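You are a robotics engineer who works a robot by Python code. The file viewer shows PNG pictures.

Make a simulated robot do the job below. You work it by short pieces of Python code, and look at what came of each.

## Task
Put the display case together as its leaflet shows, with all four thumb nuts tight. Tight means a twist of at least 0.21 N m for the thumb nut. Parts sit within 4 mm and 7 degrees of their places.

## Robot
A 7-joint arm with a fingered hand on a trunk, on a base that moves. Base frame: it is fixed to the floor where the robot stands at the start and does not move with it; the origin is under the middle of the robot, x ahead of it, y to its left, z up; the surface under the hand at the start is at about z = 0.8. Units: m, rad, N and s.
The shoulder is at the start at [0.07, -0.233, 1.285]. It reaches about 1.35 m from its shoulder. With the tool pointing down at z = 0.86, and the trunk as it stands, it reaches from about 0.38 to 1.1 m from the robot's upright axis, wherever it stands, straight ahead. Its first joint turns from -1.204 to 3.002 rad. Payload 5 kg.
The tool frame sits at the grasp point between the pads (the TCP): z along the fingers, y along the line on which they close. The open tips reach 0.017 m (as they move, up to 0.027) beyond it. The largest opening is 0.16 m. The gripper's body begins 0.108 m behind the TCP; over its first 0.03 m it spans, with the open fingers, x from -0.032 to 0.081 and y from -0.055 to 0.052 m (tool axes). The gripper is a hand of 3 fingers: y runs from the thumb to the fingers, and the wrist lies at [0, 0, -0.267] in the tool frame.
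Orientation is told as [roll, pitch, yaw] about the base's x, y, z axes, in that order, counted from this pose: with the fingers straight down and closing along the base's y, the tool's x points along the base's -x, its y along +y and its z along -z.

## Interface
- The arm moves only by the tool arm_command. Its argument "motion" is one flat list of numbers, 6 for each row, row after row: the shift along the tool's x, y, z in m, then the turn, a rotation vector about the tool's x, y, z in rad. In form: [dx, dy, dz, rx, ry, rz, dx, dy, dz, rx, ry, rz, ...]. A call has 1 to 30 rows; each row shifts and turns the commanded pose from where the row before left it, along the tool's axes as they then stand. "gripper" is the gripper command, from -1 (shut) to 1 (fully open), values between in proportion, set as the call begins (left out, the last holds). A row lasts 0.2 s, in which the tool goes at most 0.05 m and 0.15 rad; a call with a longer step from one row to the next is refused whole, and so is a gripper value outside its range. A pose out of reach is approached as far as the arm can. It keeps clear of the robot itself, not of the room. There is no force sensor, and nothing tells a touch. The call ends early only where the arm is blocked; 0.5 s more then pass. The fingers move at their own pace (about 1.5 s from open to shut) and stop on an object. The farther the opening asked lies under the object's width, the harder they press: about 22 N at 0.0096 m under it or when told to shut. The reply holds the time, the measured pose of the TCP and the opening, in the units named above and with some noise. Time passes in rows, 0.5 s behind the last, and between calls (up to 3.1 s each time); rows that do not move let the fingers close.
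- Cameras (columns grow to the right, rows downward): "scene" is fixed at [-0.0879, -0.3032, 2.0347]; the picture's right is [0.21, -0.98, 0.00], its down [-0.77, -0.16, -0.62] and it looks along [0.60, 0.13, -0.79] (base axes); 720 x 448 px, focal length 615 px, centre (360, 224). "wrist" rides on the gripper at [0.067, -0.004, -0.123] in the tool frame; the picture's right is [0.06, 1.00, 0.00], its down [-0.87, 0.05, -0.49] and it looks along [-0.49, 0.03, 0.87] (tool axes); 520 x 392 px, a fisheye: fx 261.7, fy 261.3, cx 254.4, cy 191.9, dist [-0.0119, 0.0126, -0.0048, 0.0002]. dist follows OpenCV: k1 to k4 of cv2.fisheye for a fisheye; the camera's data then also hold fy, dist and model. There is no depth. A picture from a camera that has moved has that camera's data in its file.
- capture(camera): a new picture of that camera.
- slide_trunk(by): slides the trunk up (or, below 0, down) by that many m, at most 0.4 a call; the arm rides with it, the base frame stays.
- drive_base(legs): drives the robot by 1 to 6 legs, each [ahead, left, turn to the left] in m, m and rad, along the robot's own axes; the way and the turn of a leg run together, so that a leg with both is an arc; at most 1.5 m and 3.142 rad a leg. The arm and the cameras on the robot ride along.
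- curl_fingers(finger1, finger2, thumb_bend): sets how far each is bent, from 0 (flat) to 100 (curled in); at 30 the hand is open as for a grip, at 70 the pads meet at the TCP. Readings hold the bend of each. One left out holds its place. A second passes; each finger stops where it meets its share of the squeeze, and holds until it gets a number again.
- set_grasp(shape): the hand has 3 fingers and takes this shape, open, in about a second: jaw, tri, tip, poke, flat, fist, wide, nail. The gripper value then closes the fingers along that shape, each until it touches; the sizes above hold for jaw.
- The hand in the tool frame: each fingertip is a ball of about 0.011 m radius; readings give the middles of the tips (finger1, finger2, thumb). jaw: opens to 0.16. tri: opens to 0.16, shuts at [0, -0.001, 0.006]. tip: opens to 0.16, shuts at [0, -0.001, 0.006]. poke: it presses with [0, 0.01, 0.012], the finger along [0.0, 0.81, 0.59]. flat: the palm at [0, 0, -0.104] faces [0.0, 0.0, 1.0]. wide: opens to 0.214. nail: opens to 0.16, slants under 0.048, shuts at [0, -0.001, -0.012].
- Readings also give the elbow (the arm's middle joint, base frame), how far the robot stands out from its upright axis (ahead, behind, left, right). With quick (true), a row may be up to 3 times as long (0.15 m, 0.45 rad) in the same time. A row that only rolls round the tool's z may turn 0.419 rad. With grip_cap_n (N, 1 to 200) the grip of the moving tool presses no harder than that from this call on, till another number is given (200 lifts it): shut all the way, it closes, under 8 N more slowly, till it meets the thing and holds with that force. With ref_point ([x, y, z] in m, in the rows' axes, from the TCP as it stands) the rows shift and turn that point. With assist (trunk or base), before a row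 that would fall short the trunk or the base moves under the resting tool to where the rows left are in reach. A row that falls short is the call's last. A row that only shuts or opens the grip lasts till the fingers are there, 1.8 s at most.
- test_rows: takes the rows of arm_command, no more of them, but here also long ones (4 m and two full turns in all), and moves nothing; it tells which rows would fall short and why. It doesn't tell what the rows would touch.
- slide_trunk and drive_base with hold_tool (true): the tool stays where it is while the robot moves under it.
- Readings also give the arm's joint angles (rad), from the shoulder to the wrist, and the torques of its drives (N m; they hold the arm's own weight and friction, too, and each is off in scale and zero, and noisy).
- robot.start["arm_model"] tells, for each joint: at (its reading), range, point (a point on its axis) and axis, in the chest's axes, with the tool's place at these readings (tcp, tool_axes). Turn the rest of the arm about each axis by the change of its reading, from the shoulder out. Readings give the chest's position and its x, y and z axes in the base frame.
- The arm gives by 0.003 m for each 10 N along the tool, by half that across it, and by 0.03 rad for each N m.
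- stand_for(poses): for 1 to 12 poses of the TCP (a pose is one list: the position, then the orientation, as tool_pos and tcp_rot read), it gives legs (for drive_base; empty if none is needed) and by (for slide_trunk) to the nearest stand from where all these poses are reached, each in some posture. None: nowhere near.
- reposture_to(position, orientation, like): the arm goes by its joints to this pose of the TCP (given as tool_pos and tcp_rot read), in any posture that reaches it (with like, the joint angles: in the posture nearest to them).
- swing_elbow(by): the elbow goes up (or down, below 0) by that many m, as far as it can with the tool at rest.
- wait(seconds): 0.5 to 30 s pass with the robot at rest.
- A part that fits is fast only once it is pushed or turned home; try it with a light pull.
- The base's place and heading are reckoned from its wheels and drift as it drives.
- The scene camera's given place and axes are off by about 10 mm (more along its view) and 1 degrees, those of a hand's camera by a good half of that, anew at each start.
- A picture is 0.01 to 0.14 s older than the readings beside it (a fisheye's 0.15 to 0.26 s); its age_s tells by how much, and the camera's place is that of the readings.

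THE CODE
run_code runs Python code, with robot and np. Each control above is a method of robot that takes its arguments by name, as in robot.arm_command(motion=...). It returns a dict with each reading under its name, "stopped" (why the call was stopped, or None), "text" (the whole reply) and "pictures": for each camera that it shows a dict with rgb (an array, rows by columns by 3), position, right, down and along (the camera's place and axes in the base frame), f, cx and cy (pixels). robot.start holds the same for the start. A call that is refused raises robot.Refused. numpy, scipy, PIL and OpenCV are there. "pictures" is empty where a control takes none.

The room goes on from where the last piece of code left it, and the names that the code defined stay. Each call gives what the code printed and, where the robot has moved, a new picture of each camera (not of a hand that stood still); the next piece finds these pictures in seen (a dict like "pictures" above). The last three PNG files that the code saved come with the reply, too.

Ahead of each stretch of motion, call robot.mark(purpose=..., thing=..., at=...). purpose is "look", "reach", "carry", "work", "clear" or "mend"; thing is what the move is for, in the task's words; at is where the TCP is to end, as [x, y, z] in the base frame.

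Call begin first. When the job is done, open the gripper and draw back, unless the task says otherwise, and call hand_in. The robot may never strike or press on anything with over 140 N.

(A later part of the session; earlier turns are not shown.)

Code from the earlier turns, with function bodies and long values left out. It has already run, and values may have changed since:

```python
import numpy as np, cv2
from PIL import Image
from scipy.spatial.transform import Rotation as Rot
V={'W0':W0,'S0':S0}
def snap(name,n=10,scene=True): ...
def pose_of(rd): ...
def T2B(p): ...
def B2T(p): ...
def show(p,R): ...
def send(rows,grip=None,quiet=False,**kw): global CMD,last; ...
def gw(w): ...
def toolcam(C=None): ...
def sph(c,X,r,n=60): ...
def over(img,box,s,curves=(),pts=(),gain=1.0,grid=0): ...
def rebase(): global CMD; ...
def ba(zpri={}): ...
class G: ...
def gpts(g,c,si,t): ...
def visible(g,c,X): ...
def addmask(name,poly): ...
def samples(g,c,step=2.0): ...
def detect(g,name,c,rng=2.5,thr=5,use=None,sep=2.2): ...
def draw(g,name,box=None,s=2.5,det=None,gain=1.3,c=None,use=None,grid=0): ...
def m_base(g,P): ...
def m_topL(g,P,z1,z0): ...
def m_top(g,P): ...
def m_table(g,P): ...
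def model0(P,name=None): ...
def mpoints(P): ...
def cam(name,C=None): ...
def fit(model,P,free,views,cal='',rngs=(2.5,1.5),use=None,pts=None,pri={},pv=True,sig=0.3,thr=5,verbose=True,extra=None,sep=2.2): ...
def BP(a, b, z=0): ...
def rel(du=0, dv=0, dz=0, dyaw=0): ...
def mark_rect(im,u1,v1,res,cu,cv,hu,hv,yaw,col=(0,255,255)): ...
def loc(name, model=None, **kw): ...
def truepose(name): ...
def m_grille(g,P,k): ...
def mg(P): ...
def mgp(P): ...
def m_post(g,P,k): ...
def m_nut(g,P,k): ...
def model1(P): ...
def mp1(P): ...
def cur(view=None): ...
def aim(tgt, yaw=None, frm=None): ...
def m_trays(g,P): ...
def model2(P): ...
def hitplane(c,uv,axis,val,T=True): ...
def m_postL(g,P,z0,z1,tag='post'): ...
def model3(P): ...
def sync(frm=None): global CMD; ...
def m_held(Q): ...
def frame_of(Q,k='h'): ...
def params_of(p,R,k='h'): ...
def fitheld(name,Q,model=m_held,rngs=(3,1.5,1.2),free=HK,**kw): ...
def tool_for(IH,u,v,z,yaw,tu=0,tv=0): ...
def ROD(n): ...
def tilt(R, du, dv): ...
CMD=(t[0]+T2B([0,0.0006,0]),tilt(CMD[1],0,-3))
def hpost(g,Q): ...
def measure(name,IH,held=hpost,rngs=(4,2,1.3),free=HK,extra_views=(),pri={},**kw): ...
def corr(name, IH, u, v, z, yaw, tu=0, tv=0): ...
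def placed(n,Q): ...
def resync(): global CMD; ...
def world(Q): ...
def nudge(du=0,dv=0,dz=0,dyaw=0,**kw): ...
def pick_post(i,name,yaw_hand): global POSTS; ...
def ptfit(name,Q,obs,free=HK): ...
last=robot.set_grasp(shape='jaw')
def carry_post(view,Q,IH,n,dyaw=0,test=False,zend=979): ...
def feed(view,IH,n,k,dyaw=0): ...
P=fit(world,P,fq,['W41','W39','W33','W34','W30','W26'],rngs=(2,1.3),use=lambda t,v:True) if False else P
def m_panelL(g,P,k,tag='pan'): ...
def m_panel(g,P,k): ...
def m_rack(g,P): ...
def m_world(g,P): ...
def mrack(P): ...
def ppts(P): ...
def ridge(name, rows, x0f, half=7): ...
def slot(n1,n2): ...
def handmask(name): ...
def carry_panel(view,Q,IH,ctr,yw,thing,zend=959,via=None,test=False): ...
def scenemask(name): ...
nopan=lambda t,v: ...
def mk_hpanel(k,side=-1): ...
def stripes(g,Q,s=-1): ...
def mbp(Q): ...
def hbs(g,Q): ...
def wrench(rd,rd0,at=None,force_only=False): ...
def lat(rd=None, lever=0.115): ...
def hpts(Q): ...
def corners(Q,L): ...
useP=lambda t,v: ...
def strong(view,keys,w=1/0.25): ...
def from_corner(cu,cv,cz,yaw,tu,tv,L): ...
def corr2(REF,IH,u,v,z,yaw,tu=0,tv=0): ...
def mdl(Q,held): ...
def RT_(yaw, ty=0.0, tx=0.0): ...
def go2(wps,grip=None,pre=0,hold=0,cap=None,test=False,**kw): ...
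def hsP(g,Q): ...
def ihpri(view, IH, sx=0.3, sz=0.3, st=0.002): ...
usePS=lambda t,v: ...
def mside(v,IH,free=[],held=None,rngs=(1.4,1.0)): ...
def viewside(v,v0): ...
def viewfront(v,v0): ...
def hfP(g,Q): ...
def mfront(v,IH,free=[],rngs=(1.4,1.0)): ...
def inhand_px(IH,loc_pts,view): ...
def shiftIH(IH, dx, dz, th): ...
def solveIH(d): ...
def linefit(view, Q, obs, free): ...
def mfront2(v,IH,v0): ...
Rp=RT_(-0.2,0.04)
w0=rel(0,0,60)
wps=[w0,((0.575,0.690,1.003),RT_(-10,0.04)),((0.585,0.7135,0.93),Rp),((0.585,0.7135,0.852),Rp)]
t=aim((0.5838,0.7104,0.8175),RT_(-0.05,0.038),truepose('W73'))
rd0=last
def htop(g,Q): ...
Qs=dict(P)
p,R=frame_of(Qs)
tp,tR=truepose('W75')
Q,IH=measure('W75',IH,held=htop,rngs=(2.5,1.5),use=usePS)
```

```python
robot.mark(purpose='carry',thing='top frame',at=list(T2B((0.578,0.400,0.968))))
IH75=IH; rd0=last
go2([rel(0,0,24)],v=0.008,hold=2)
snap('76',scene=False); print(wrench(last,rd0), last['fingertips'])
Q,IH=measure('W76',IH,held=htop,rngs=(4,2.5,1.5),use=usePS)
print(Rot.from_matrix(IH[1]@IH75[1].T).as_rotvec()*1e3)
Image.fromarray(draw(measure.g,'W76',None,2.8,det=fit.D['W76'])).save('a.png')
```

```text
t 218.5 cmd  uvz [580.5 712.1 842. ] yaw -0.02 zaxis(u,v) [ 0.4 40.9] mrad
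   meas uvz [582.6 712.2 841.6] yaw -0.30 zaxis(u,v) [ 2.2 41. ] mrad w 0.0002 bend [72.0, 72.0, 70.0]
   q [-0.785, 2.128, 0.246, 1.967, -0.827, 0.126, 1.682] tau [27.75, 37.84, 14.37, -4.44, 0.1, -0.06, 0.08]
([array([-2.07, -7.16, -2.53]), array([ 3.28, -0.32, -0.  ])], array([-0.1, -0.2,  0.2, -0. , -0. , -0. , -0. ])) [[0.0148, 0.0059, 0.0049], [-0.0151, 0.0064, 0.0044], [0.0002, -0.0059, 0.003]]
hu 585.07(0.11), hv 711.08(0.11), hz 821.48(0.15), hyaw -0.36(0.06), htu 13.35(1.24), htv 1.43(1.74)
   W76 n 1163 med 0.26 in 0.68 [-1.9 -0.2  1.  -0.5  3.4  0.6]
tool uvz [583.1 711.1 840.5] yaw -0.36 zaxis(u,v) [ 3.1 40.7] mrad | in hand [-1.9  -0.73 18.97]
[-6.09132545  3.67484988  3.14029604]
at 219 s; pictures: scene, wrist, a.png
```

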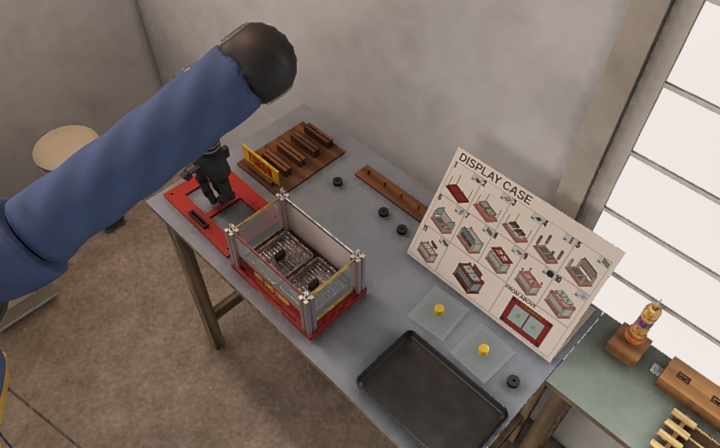

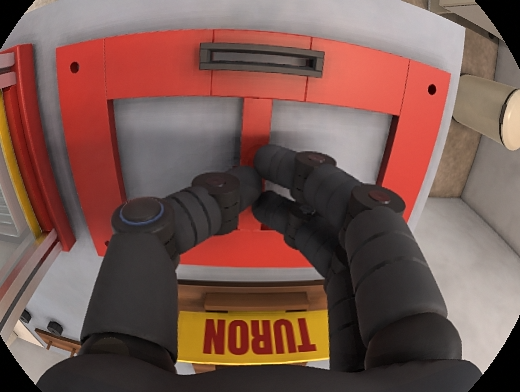

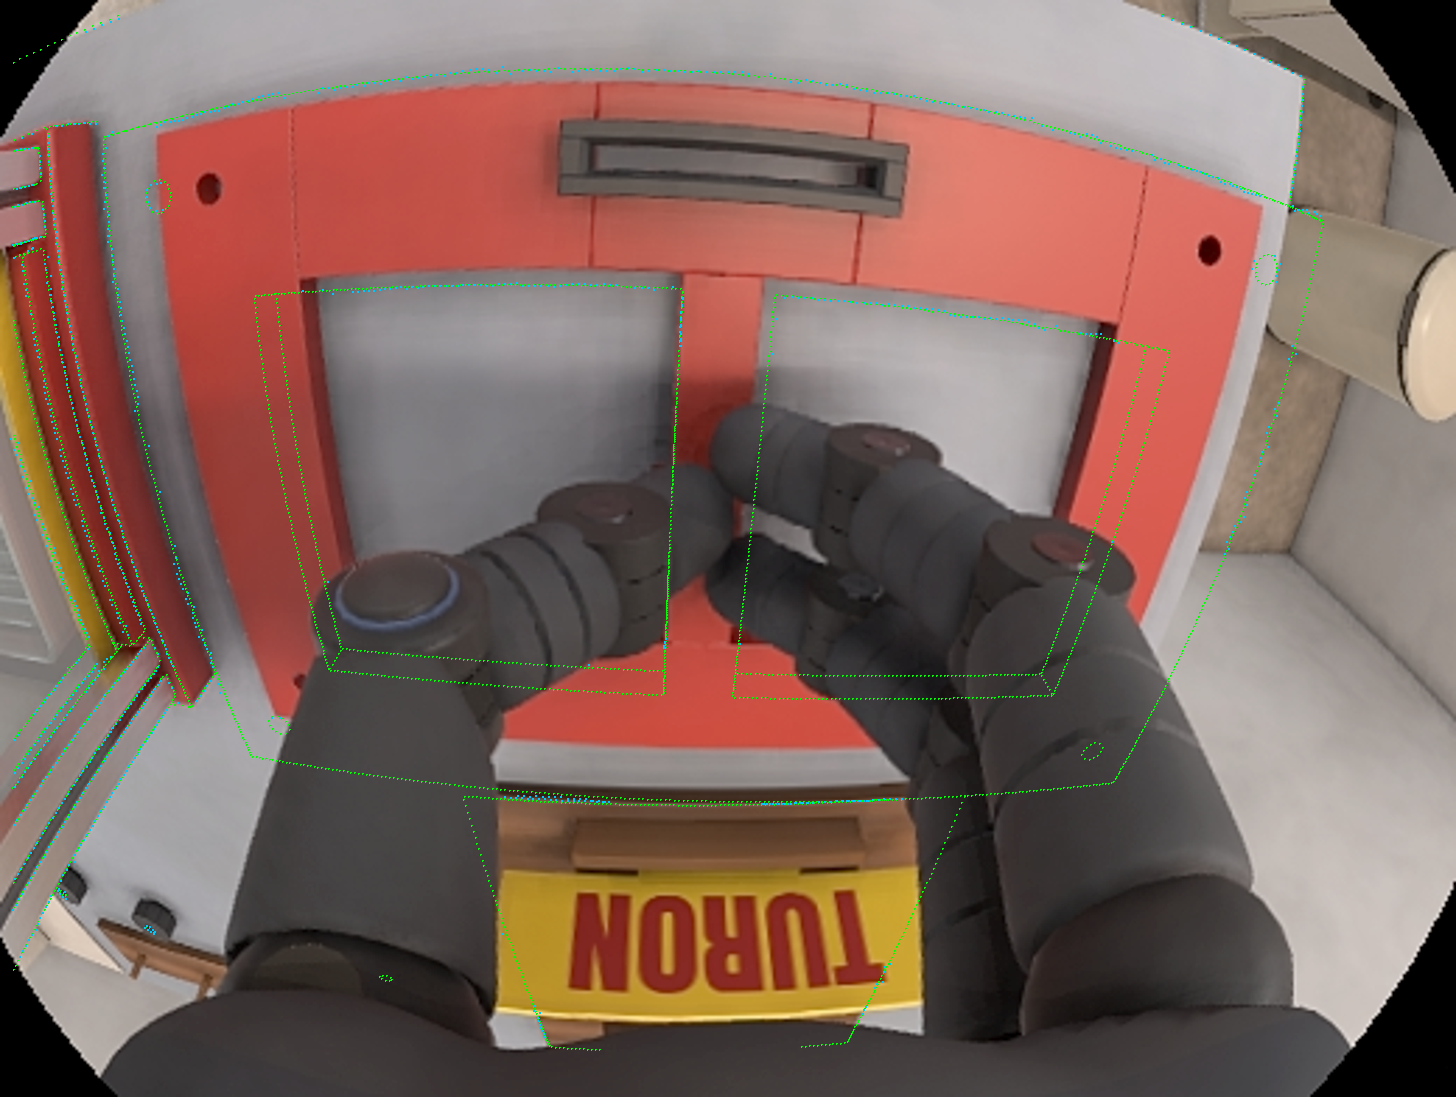

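```python
robot.mark(purpose='mend',thing='top frame',at=list(T2B((0.584,0.711,0.812))))
TOP=True
last=robot.set_grasp(shape='nail'); print(last['fingertips'],last['gripper_width'],last['bend'])
t=aim((0.5838,0.7106,0.836),RT_(-0.1,0.0),truepose('W76'))
go2([t],grip=gw(0.030),hold=5,v=0.004)
print(last['fingertips'],last['gripper_width'],last['bend'])
snap('77')
Q=fit(world,P,['tu','tv','tyaw'],['W77'],rngs=(3,1.5),use=usePS)
print(show(*truepose('W77')))
Image.fromarray(draw(world(Q),'W77',(130,80,400,300),5,gain=1.8)).save('a.png')
Image.fromarray(over(V['S77']['rgb'],(170,130,270,230),10,gain=1.8)).save('b.png')
```

```text
[[0.0154, 0.0838, 0.0089], [-0.0151, 0.0822, 0.0096], [0.0, -0.0873, 0.0069]] 0.1597 [33.0, 34.0, 32.0]
t 222.1 cmd  uvz [581.2 711.6 837.6] yaw 0.23 zaxis(u,v) [-2.7  0.1] mrad
   meas uvz [582.2 711.7 838.2] yaw 0.21 zaxis(u,v) [4. 1.] mrad w 0.0321 bend [68.0, 68.0, 51.0]
   q [-0.812, 2.161, 0.253, 1.957, -0.838, 0.134, 1.691] tau [29.42, 36.32, 13.56, -4.6, -0.03, 0.05, 0.08]
[[0.0147, 0.025, -0.0116], [-0.015, 0.0251, -0.0124], [-0.0003, -0.0306, -0.0121]] 0.0321 [68.0, 68.0, 51.0]
tu 585.25(0.09), tv 711.14(0.09), tyaw -0.22(0.04)
   W77 n 1653 med 0.17 in 0.82 [-0.5  0.1  0.4 -0.2  1.2 -0.5]
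uvz [583.2 710.  836.6] yaw 0.16 zaxis(u,v) [4.4 0.8] mrad
at 222 s; pictures: scene, wrist, a.png, b.png
```

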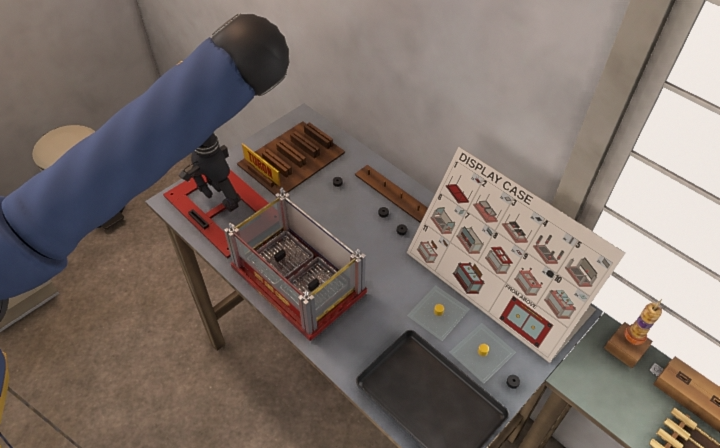

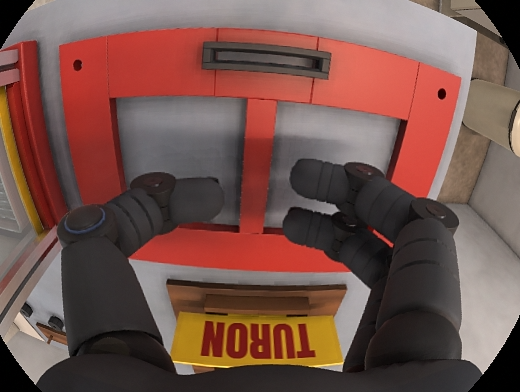

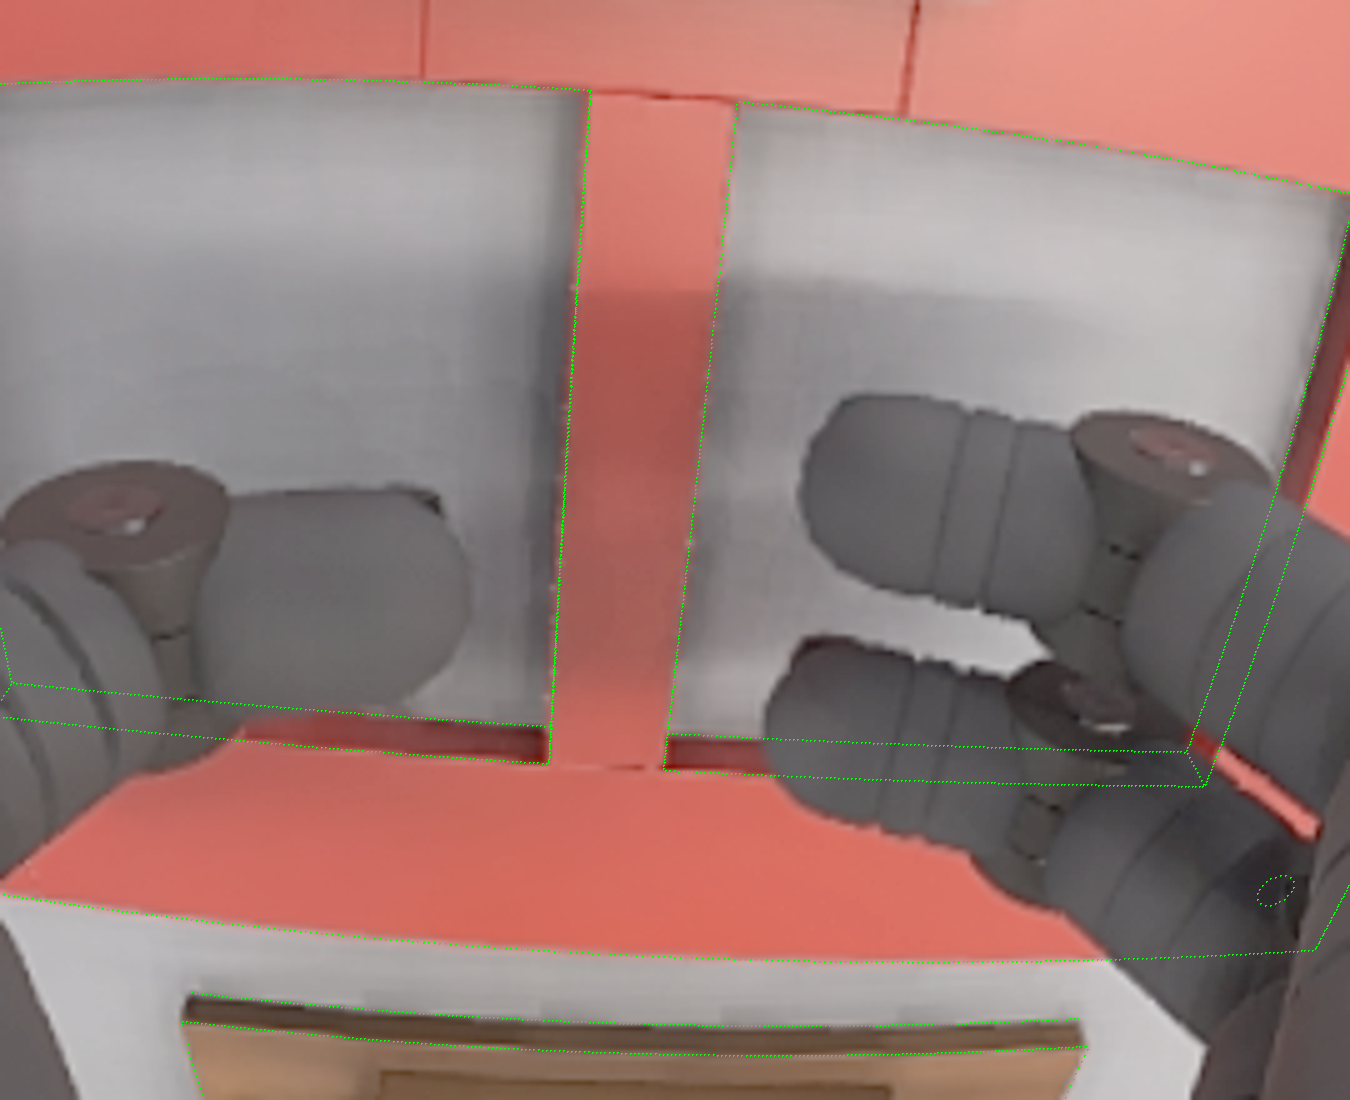

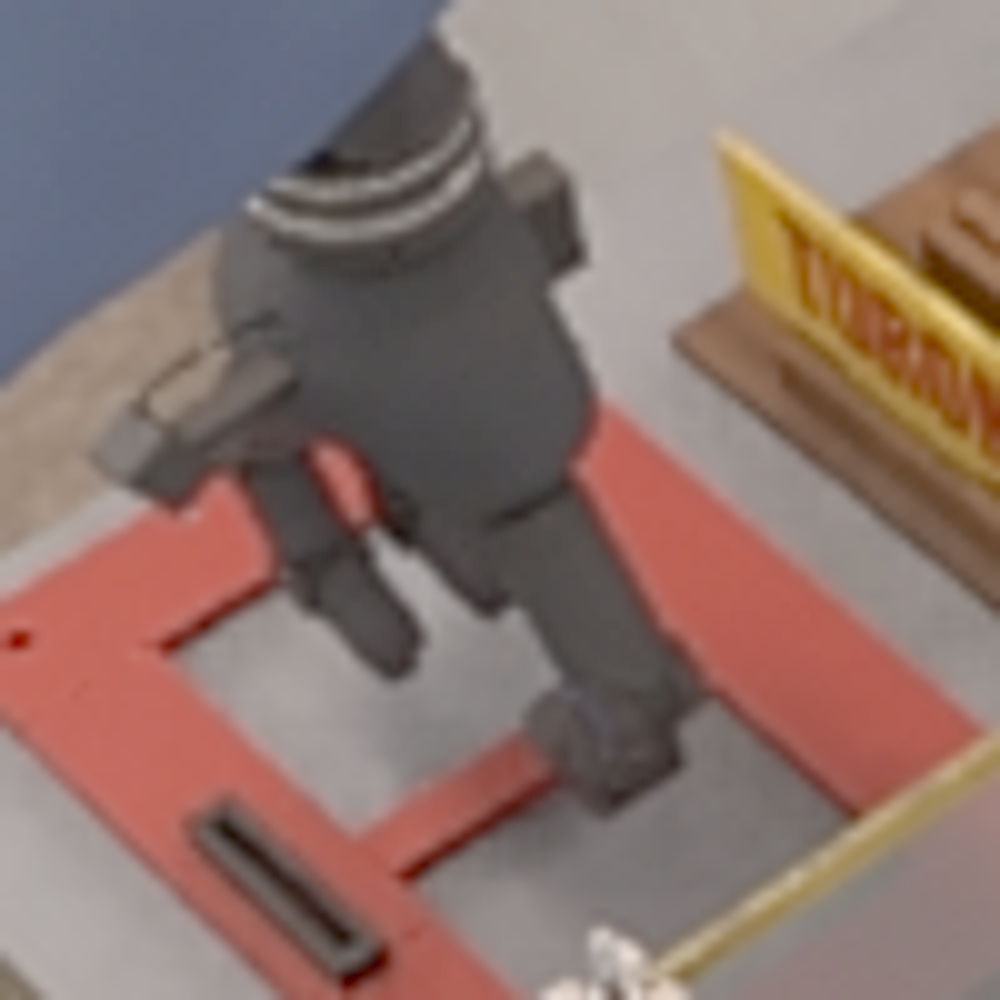

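```python
P.update({k:Q[k] for k in('tu','tv','tyaw')})
t=aim((0.5840,0.7116,0.8035),RT_(-0.2,0.0),truepose('W77'))
go2([(t[0]+np.array([0,0,0.008]),t[1])],v=0.012); rd0=last
go2([t],v=0.003,hold=2)
snap('78',scene=False); print(wrench(last,rd0),last['fingertips'])
loc('W78',world,use=usePS); print(show(*truepose('W78')))
Image.fromarray(draw(world(P),'W78',(130,80,400,300),5,gain=1.8)).save('a.png')
```

```text
t 223.2 cmd  uvz [582.  713.2 812.4] yaw -0.13 zaxis(u,v) [-7.1 -0.7] mrad
   meas uvz [583.8 712.9 812.7] yaw -0.36 zaxis(u,v) [-3. -7.] mrad w 0.03 bend [67.0, 68.0, 53.0]
   q [-0.871, 2.169, 0.265, 1.932, -0.81, 0.126, 1.698] tau [29.72, 33.41, 13.37, -4.19, 0.1, -0.03, -0.04]
t 224.3 cmd  uvz [582.  713.2 804.4] yaw -0.13 zaxis(u,v) [-7.1 -0.7] mrad
   meas uvz [583.7 714.  803.8] yaw -0.36 zaxis(u,v) [-3. -7.] mrad w 0.03 bend [67.0, 68.0, 53.0]
   q [-0.892, 2.171, 0.269, 1.927, -0.798, 0.117, 1.698] tau [29.81, 33.38, 13.46, -3.41, -0.07, -0.02, 0.04]
([array([ 1.83,  0.74, -1.03]), array([-0.09,  0.49,  0.08])], array([ 0. ,  0.1, -0.1,  0. ,  0. ,  0. ,  0. ])) [[0.0148, 0.0264, -0.0117], [-0.0147, 0.0246, -0.0113], [-0.0003, -0.0271, -0.0124]]

   W78 n 1493 med 0.17 in 0.87 [-1.9  0.7  1.6  0.8  0.3 -1.1]
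uvz [583.7 710.7 802.6] yaw -0.35 zaxis(u,v) [-3.4 -6.6] mrad
at 224 s; pictures: scene, wrist, a.png
```

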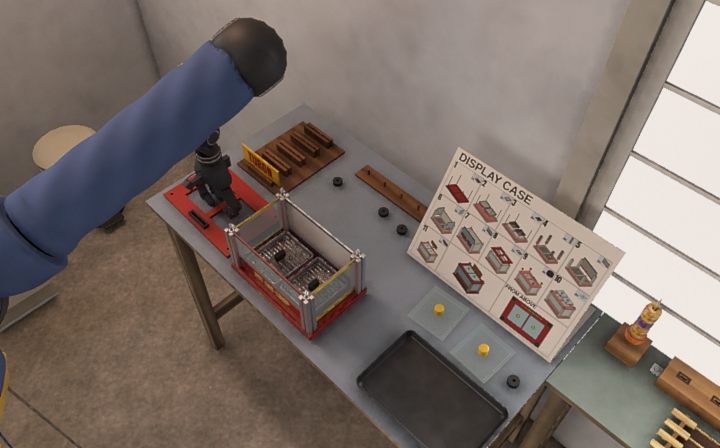

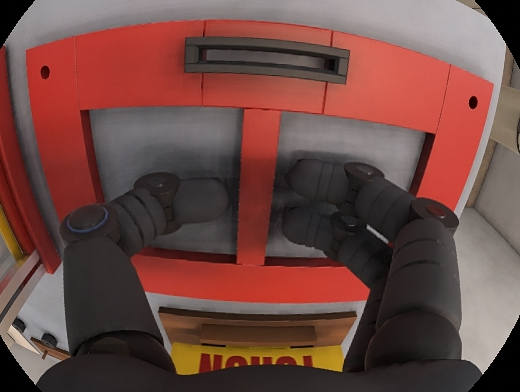

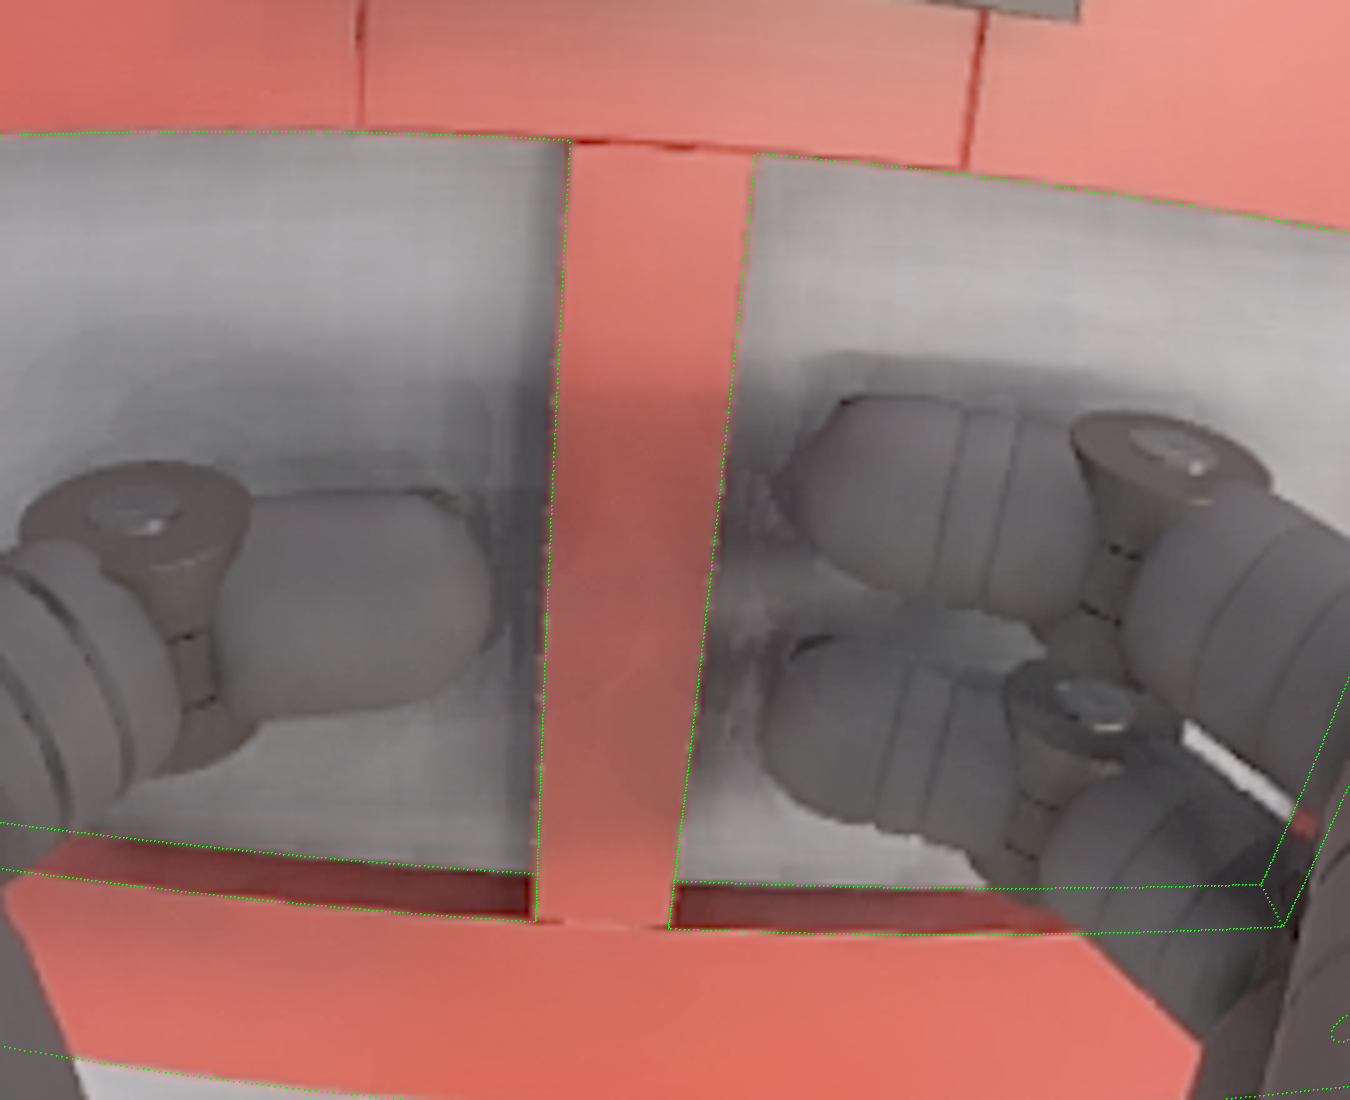

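```python
rd0=last
for i in range(3):
    nudge(0,-0.2 if i==0 else 0,-2.2 if i==0 else -1.2)
    w=wrench(last,rd0); print(show(*pose_of(last)),w[0],last['fingertips'])
    if w[0][0][2]>3.5: break
snap('79',scene=False); loc('W79',world,use=usePS); print(show(*truepose('W79')))
```

```text
uvz [583.8 713.6 801.7] yaw -0.36 zaxis(u,v) [-3. -7.] mrad [array([-0.15, -0.88, -1.24]), array([ 0.16, -0.06,  0.06])] [[0.0148, 0.0264, -0.0117], [-0.0147, 0.0246, -0.0113], [-0.0003, -0.0271, -0.0124]]
uvz [583.9 713.  800.5] yaw -0.36 zaxis(u,v) [-3. -7.] mrad [array([-2.55, -0.42,  0.4 ]), array([-0.11, -0.73,  0.05])] [[0.0148, 0.0264, -0.0117], [-0.0147, 0.0246, -0.0113], [-0.0003, -0.0271, -0.0124]]
uvz [584.4 713.4 798.7] yaw -0.36 zaxis(u,v) [-2. -7.] mrad [array([ 0.09,  1.76, -0.1 ]), array([-0.78, -0.01, -0.03])] [[0.0148, 0.0264, -0.0117], [-0.0147, 0.0246, -0.0113], [-0.0003, -0.0271, -0.0124]]

   W79 n 1450 med 0.17 in 0.88 [-1.4  0.9  0.6  1.6  1.6 -1.3]
uvz [584.1 710.8 799.4] yaw -0.34 zaxis(u,v) [-3.2 -6.1] mrad
at 226 s; pictures: scene, wrist
```

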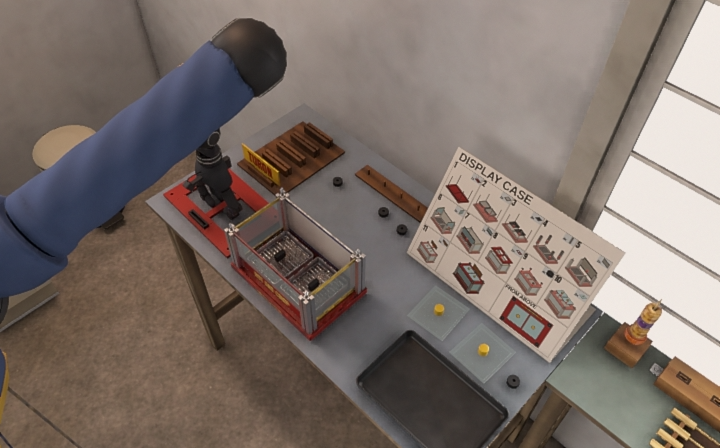

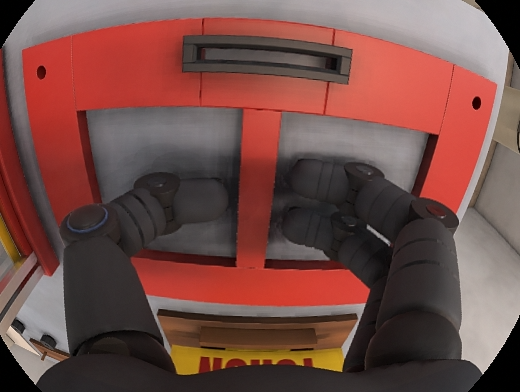

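```python
for i in range(2):
    nudge(0,0,-1.5)
    w=wrench(last,rd0); print(show(*pose_of(last)),w[0],last['fingertips'],B2T(CMD[0])*1e3)
    if w[0][0][2]>3.5: break
```

```text
uvz [584.3 713.4 799.2] yaw -0.36 zaxis(u,v) [-2. -6.] mrad [array([-0.95,  3.14,  1.06]), array([-1.27, -0.36,  0.01])] [[0.0147, 0.0244, -0.0123], [-0.0146, 0.0249, -0.0115], [-0.0003, -0.0271, -0.0124]] [581.95834044 712.99111717 798.30990694]
uvz [584.5 713.4 798.7] yaw -0.36 zaxis(u,v) [-2. -6.] mrad [array([-0.54,  0.08,  4.3 ]), array([-0.54, -0.43,  0.12])] [[0.0147, 0.0244, -0.0123], [-0.0146, 0.0249, -0.0115], [-0.0003, -0.0271, -0.0124]] [581.95834044 712.99111717 796.80990694]
at 227 s; pictures: scene, wrist
```

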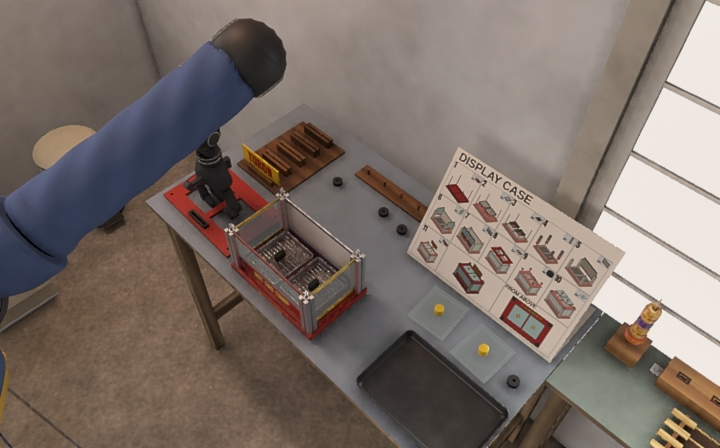

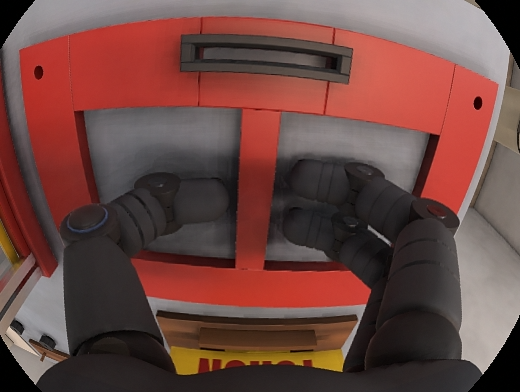

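```python
send([np.zeros(6)],-1,grip_cap_n=12); print(wrench(last,rd0), last['fingertips'])
snap('80',scene=False)
TOP=False
Qs=dict(P); Qs.update(hu=P['tu'],hv=P['tv'],hz=800.2,hyaw=P['tyaw'],htu=0,htv=0); p,R=frame_of(Qs); tp,tR=truepose('W80'); IH=(tR.T@(p-tp),tR.T@R)
Q,IH=measure('W80',IH,held=htop,rngs=(3,2.5,1.5),use=usePS)
Image.fromarray(draw(measure.g,'W80',(130,80,400,300),5,gain=1.8)).save('a.png')
```

```text
t 227.7 cmd  uvz [582.  713.  796.8] yaw -0.13 zaxis(u,v) [-7.1 -0.7] mrad
   meas uvz [582.5 713.3 798.5] yaw -0.36 zaxis(u,v) [-2. -6.] mrad w 0.0219 bend [71.0, 71.0, 55.0]
   q [-0.904, 2.171, 0.272, 1.922, -0.789, 0.112, 1.696] tau [27.48, 31.41, 11.32, -3.78, -0.6, -0.03, 0.16]
([array([-1.31,  2.42,  3.21]), array([-0.37, -0.31,  0.12])], array([ 0.1,  0.2, -0.2,  0. ,  0. ,  0. ,  0. ])) [[0.0145, 0.0203, -0.0117], [-0.0147, 0.0191, -0.0115], [-0.0002, -0.0227, -0.0138]]
hu 585.16(0.13), hv 711.37(0.20), hz 799.72(0.10), hyaw -0.21(0.05), htu 2.81(1.04), htv -0.26(1.13)
   W80 n 1487 med 0.16 in 0.88 [-1.5 -0.4  2.1 -0.8  0.   1.2]
tool uvz [584.3 712.2 797.1] yaw -0.34 zaxis(u,v) [-2.5 -2.4] mrad | in hand [-0.86 -0.81 -2.67]
at 228 s; pictures: scene, wrist, a.png
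```

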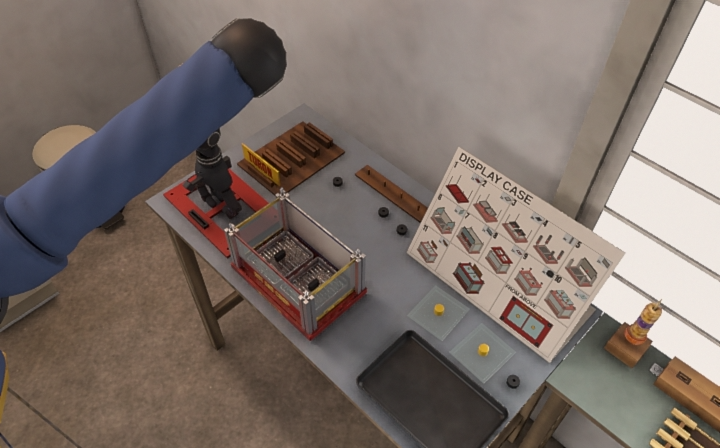

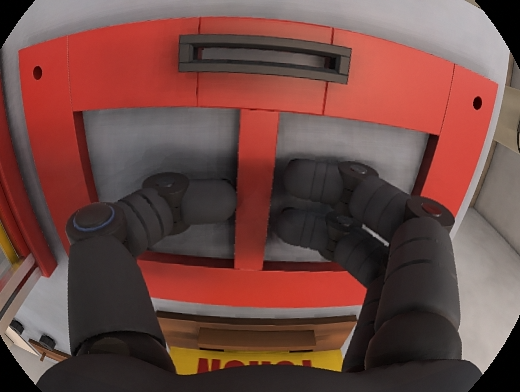

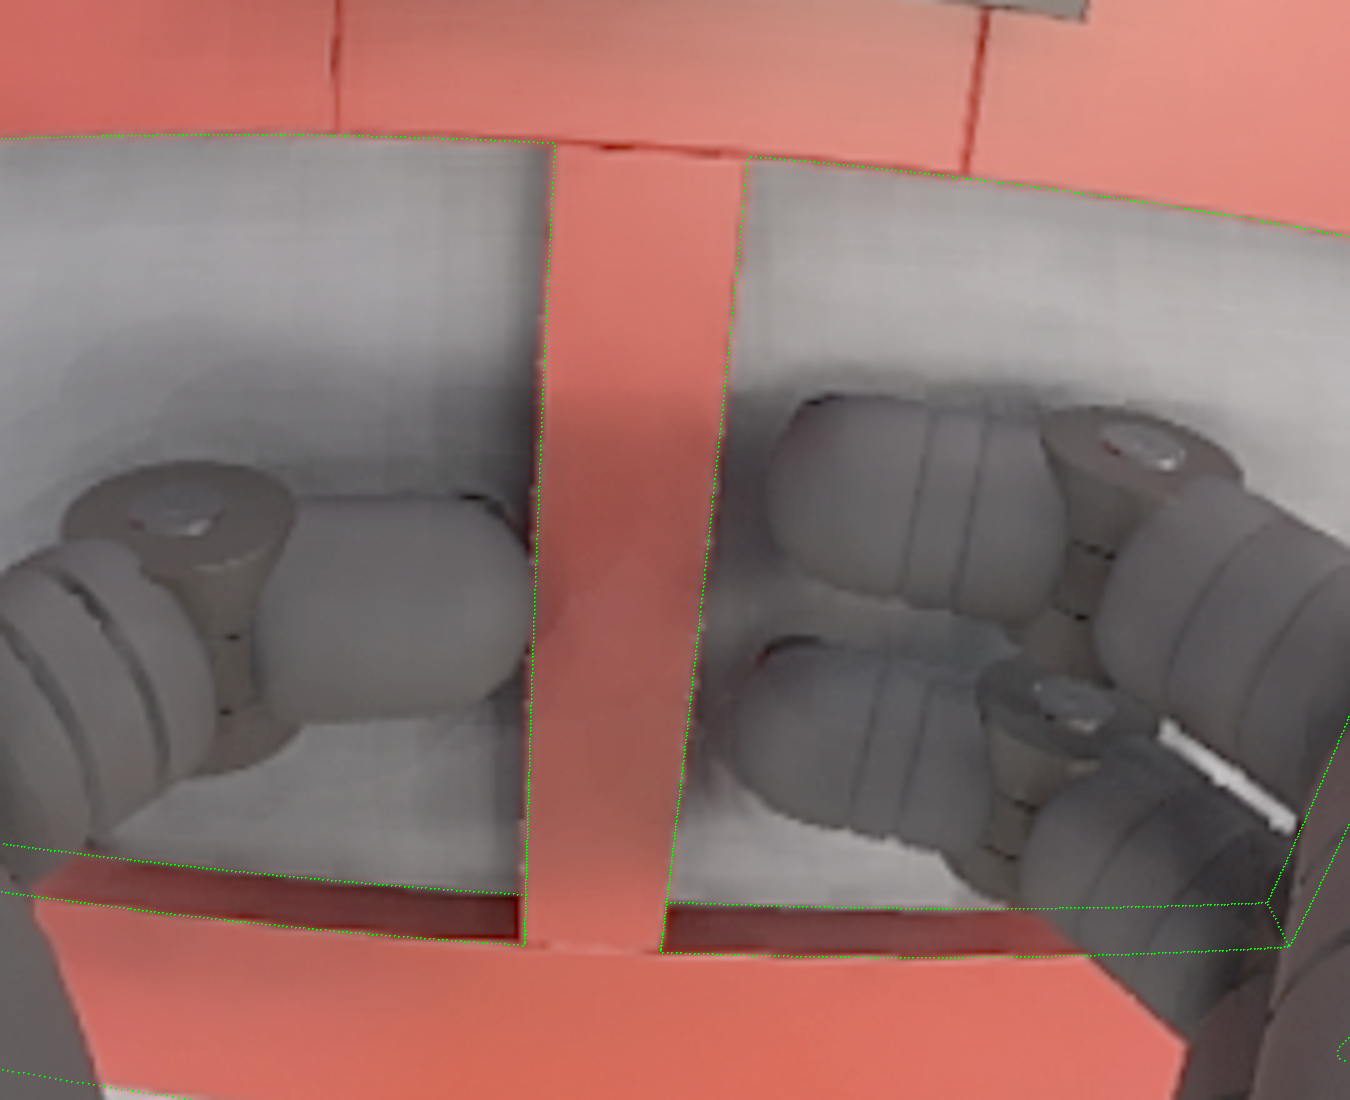

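```python
r=robot.capture(camera='wrist'); print(r['text'])
snap('81',scene=False)
Q,IH=measure('W81',IH,held=htop,rngs=(3,2.5,1.5),use=usePS)
Image.fromarray(draw(measure.g,'W81',(130,80,400,300),5,gain=1.8)).save('a.png')
```

```text
taken
hu 585.17(0.13), hv 711.40(0.20), hz 799.71(0.10), hyaw -0.22(0.05), htu 2.54(1.03), htv -0.17(1.12)
   W81 n 1484 med 0.16 in 0.88 [-1.5 -0.4  2.1 -0.8  0.1  1.2]
tool uvz [584.3 712.2 797.1] yaw -0.34 zaxis(u,v) [-2.5 -2.4] mrad | in hand [-0.87 -0.78 -2.66]
at 228 s; pictures: a.png
```

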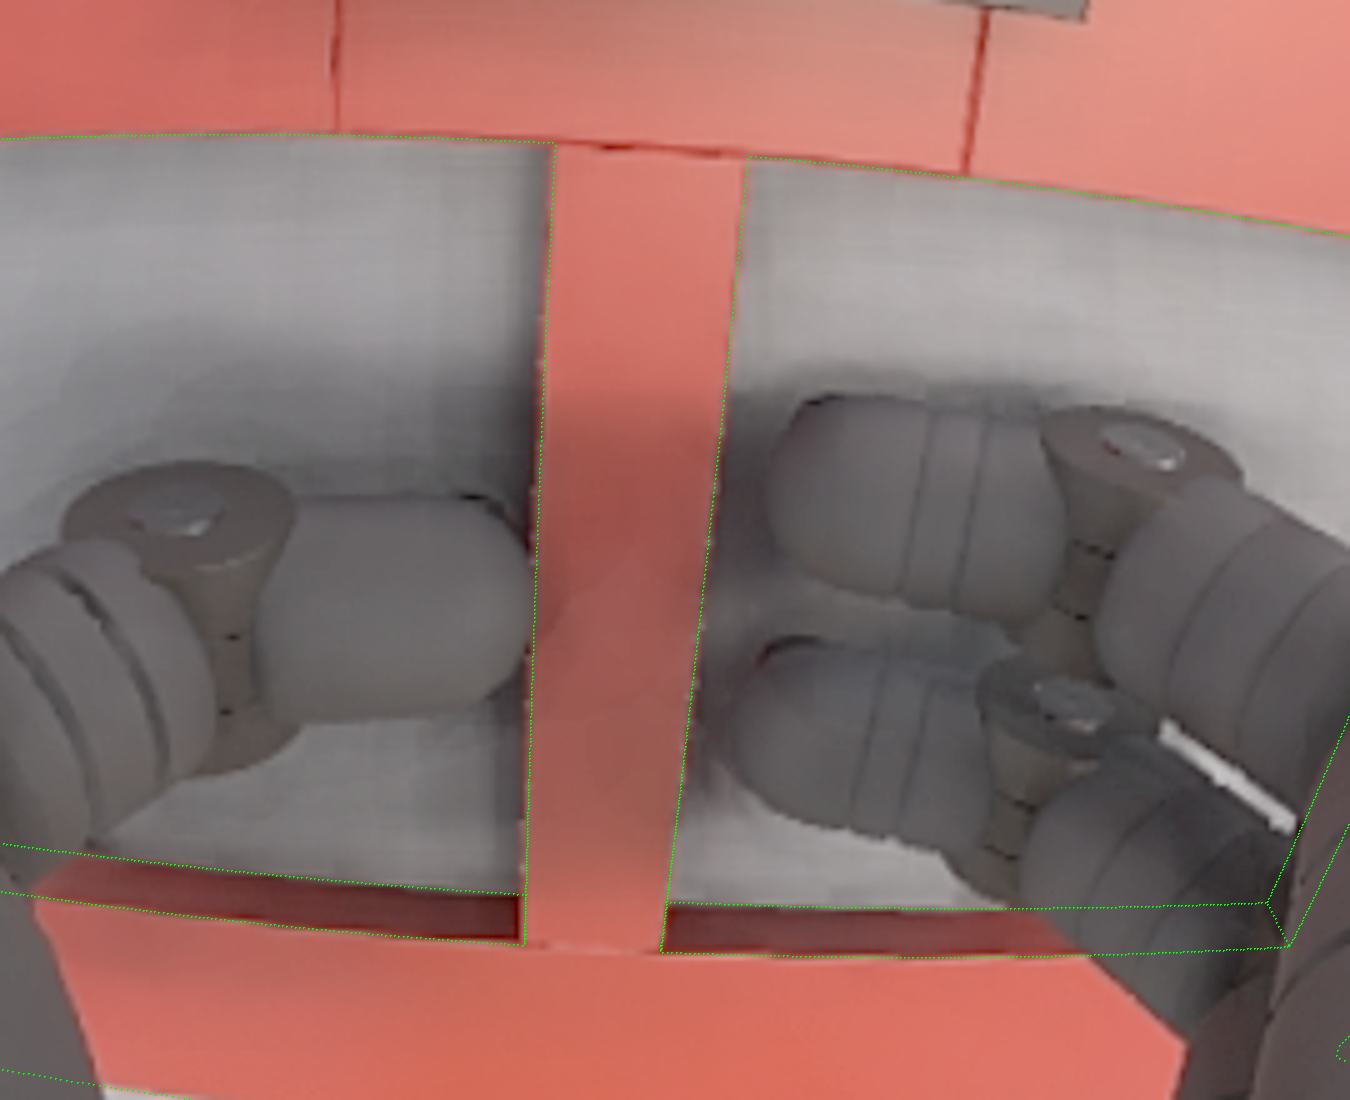

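```python
send([np.zeros(6)]*4); print(wrench(last,rd0), last['fingertips'])
snap('82',scene=False)
Q,IH=measure('W82',IH,held=htop,rngs=(3,2.5,1.5),use=usePS)
Image.fromarray(draw(measure.g,'W82',(130,80,400,300),5,gain=1.8)).save('a.png')
```

```text
t 228.6 cmd  uvz [582.  713.  796.8] yaw -0.13 zaxis(u,v) [-7.1 -0.7] mrad
   meas uvz [582.5 712.7 798.1] yaw -0.19 zaxis(u,v) [-4. -3.] mrad w 0.0134 bend [73.0, 73.0, 56.0]
   q [-0.904, 2.169, 0.271, 1.922, -0.789, 0.112, 1.695] tau [27.87, 32.08, 11.81, -4.23, 0.3, 0.05, 0.1]
([array([-2.46,  0.53,  4.6 ]), array([-0.58, -0.78,  0.06])], array([-0.1, -0.2,  0.2, -0. , -0. , -0. , -0. ])) [[0.0151, 0.0131, -0.0119], [-0.015, 0.0151, -0.0125], [0.0005, -0.0214, -0.0145]]
hu 585.24(0.14), hv 709.09(0.20), hz 799.61(0.10), hyaw -0.25(0.05), htu 1.60(1.01), htv 0.78(1.17)
   W82 n 1492 med 0.16 in 0.85 [-1.7  0.4  1.7  0.5  1.7  1.1]
tool uvz [584.3 711.  796.7] yaw -0.35 zaxis(u,v) [-4.4 -1.2] mrad | in hand [-0.89 -1.95 -2.9 ]
at 229 s; pictures: scene, wrist, a.png
```

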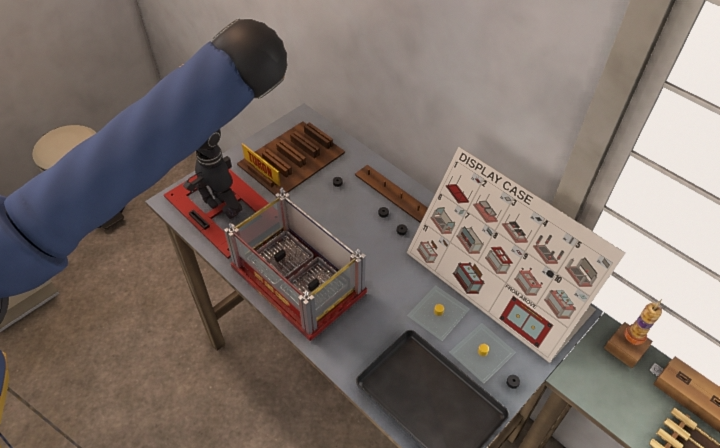

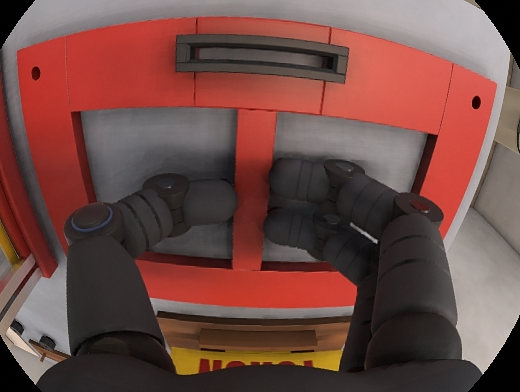

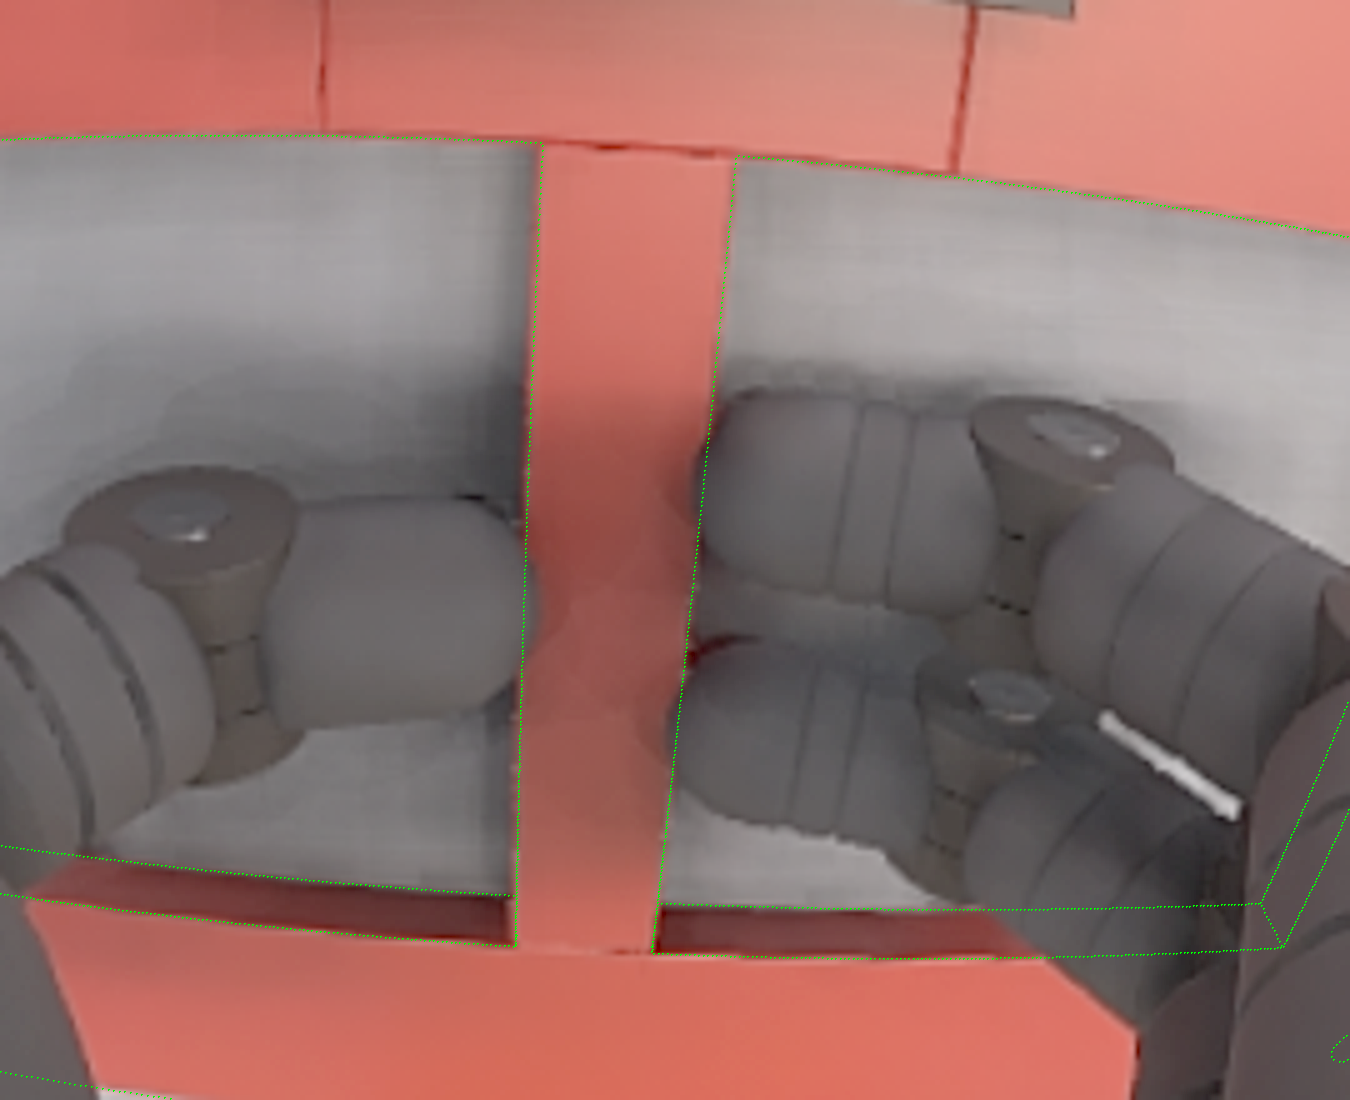

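```python
robot.mark(purpose='carry',thing='top frame',at=list(T2B((0.578,0.400,0.948))))
IH82=IH
go2([rel(0,0,9)],v=0.004,hold=3)
snap('83',scene=False); print(wrench(last,rd0), last['fingertips'])
Q,IH=measure('W83',IH,held=htop,rngs=(5,3,2.5,1.5),use=usePS)
print(Rot.from_matrix(IH[1]@IH82[1].T).as_rotvec()*1e3)
Image.fromarray(draw(measure.g,'W83',None,2.8,gain=1.6)).save('a.png')
```

```text
t 229.9 cmd  uvz [582.  713.  805.8] yaw -0.13 zaxis(u,v) [-7.1 -0.7] mrad
   meas uvz [583.9 713.  805.3] yaw -0.19 zaxis(u,v) [-4. -5.] mrad w 0.0115 bend [73.0, 73.0, 56.0]
   q [-0.887, 2.168, 0.267, 1.927, -0.799, 0.119, 1.695] tau [31.13, 34.42, 14.34, -4.43, -0.22, 0.04, 0.1]
([array([-1.72, -1.89, -1.86]), array([ 0.81, -0.48,  0.06])], array([-0. , -0.1,  0.1, -0. , -0. , -0. , -0. ])) [[0.0151, 0.0131, -0.0119], [-0.0145, 0.0142, -0.0125], [-0.0003, -0.0212, -0.0125]]
hu 585.52(0.11), hv 709.66(0.16), hz 805.78(0.10), hyaw -0.26(0.04), htu 7.68(0.99), htv 1.13(1.14)
   W83 n 1378 med 0.17 in 0.89 [-0.8 -0.6  2.4 -0.6  1.   0.8]
tool uvz [584.7 711.3 803.8] yaw -0.35 zaxis(u,v) [-2.6 -2.5] mrad | in hand [-0.85 -1.63 -1.95]
[-7.39309995  2.1494504   0.10520867]
at 230 s; pictures: scene, wrist, a.png
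```

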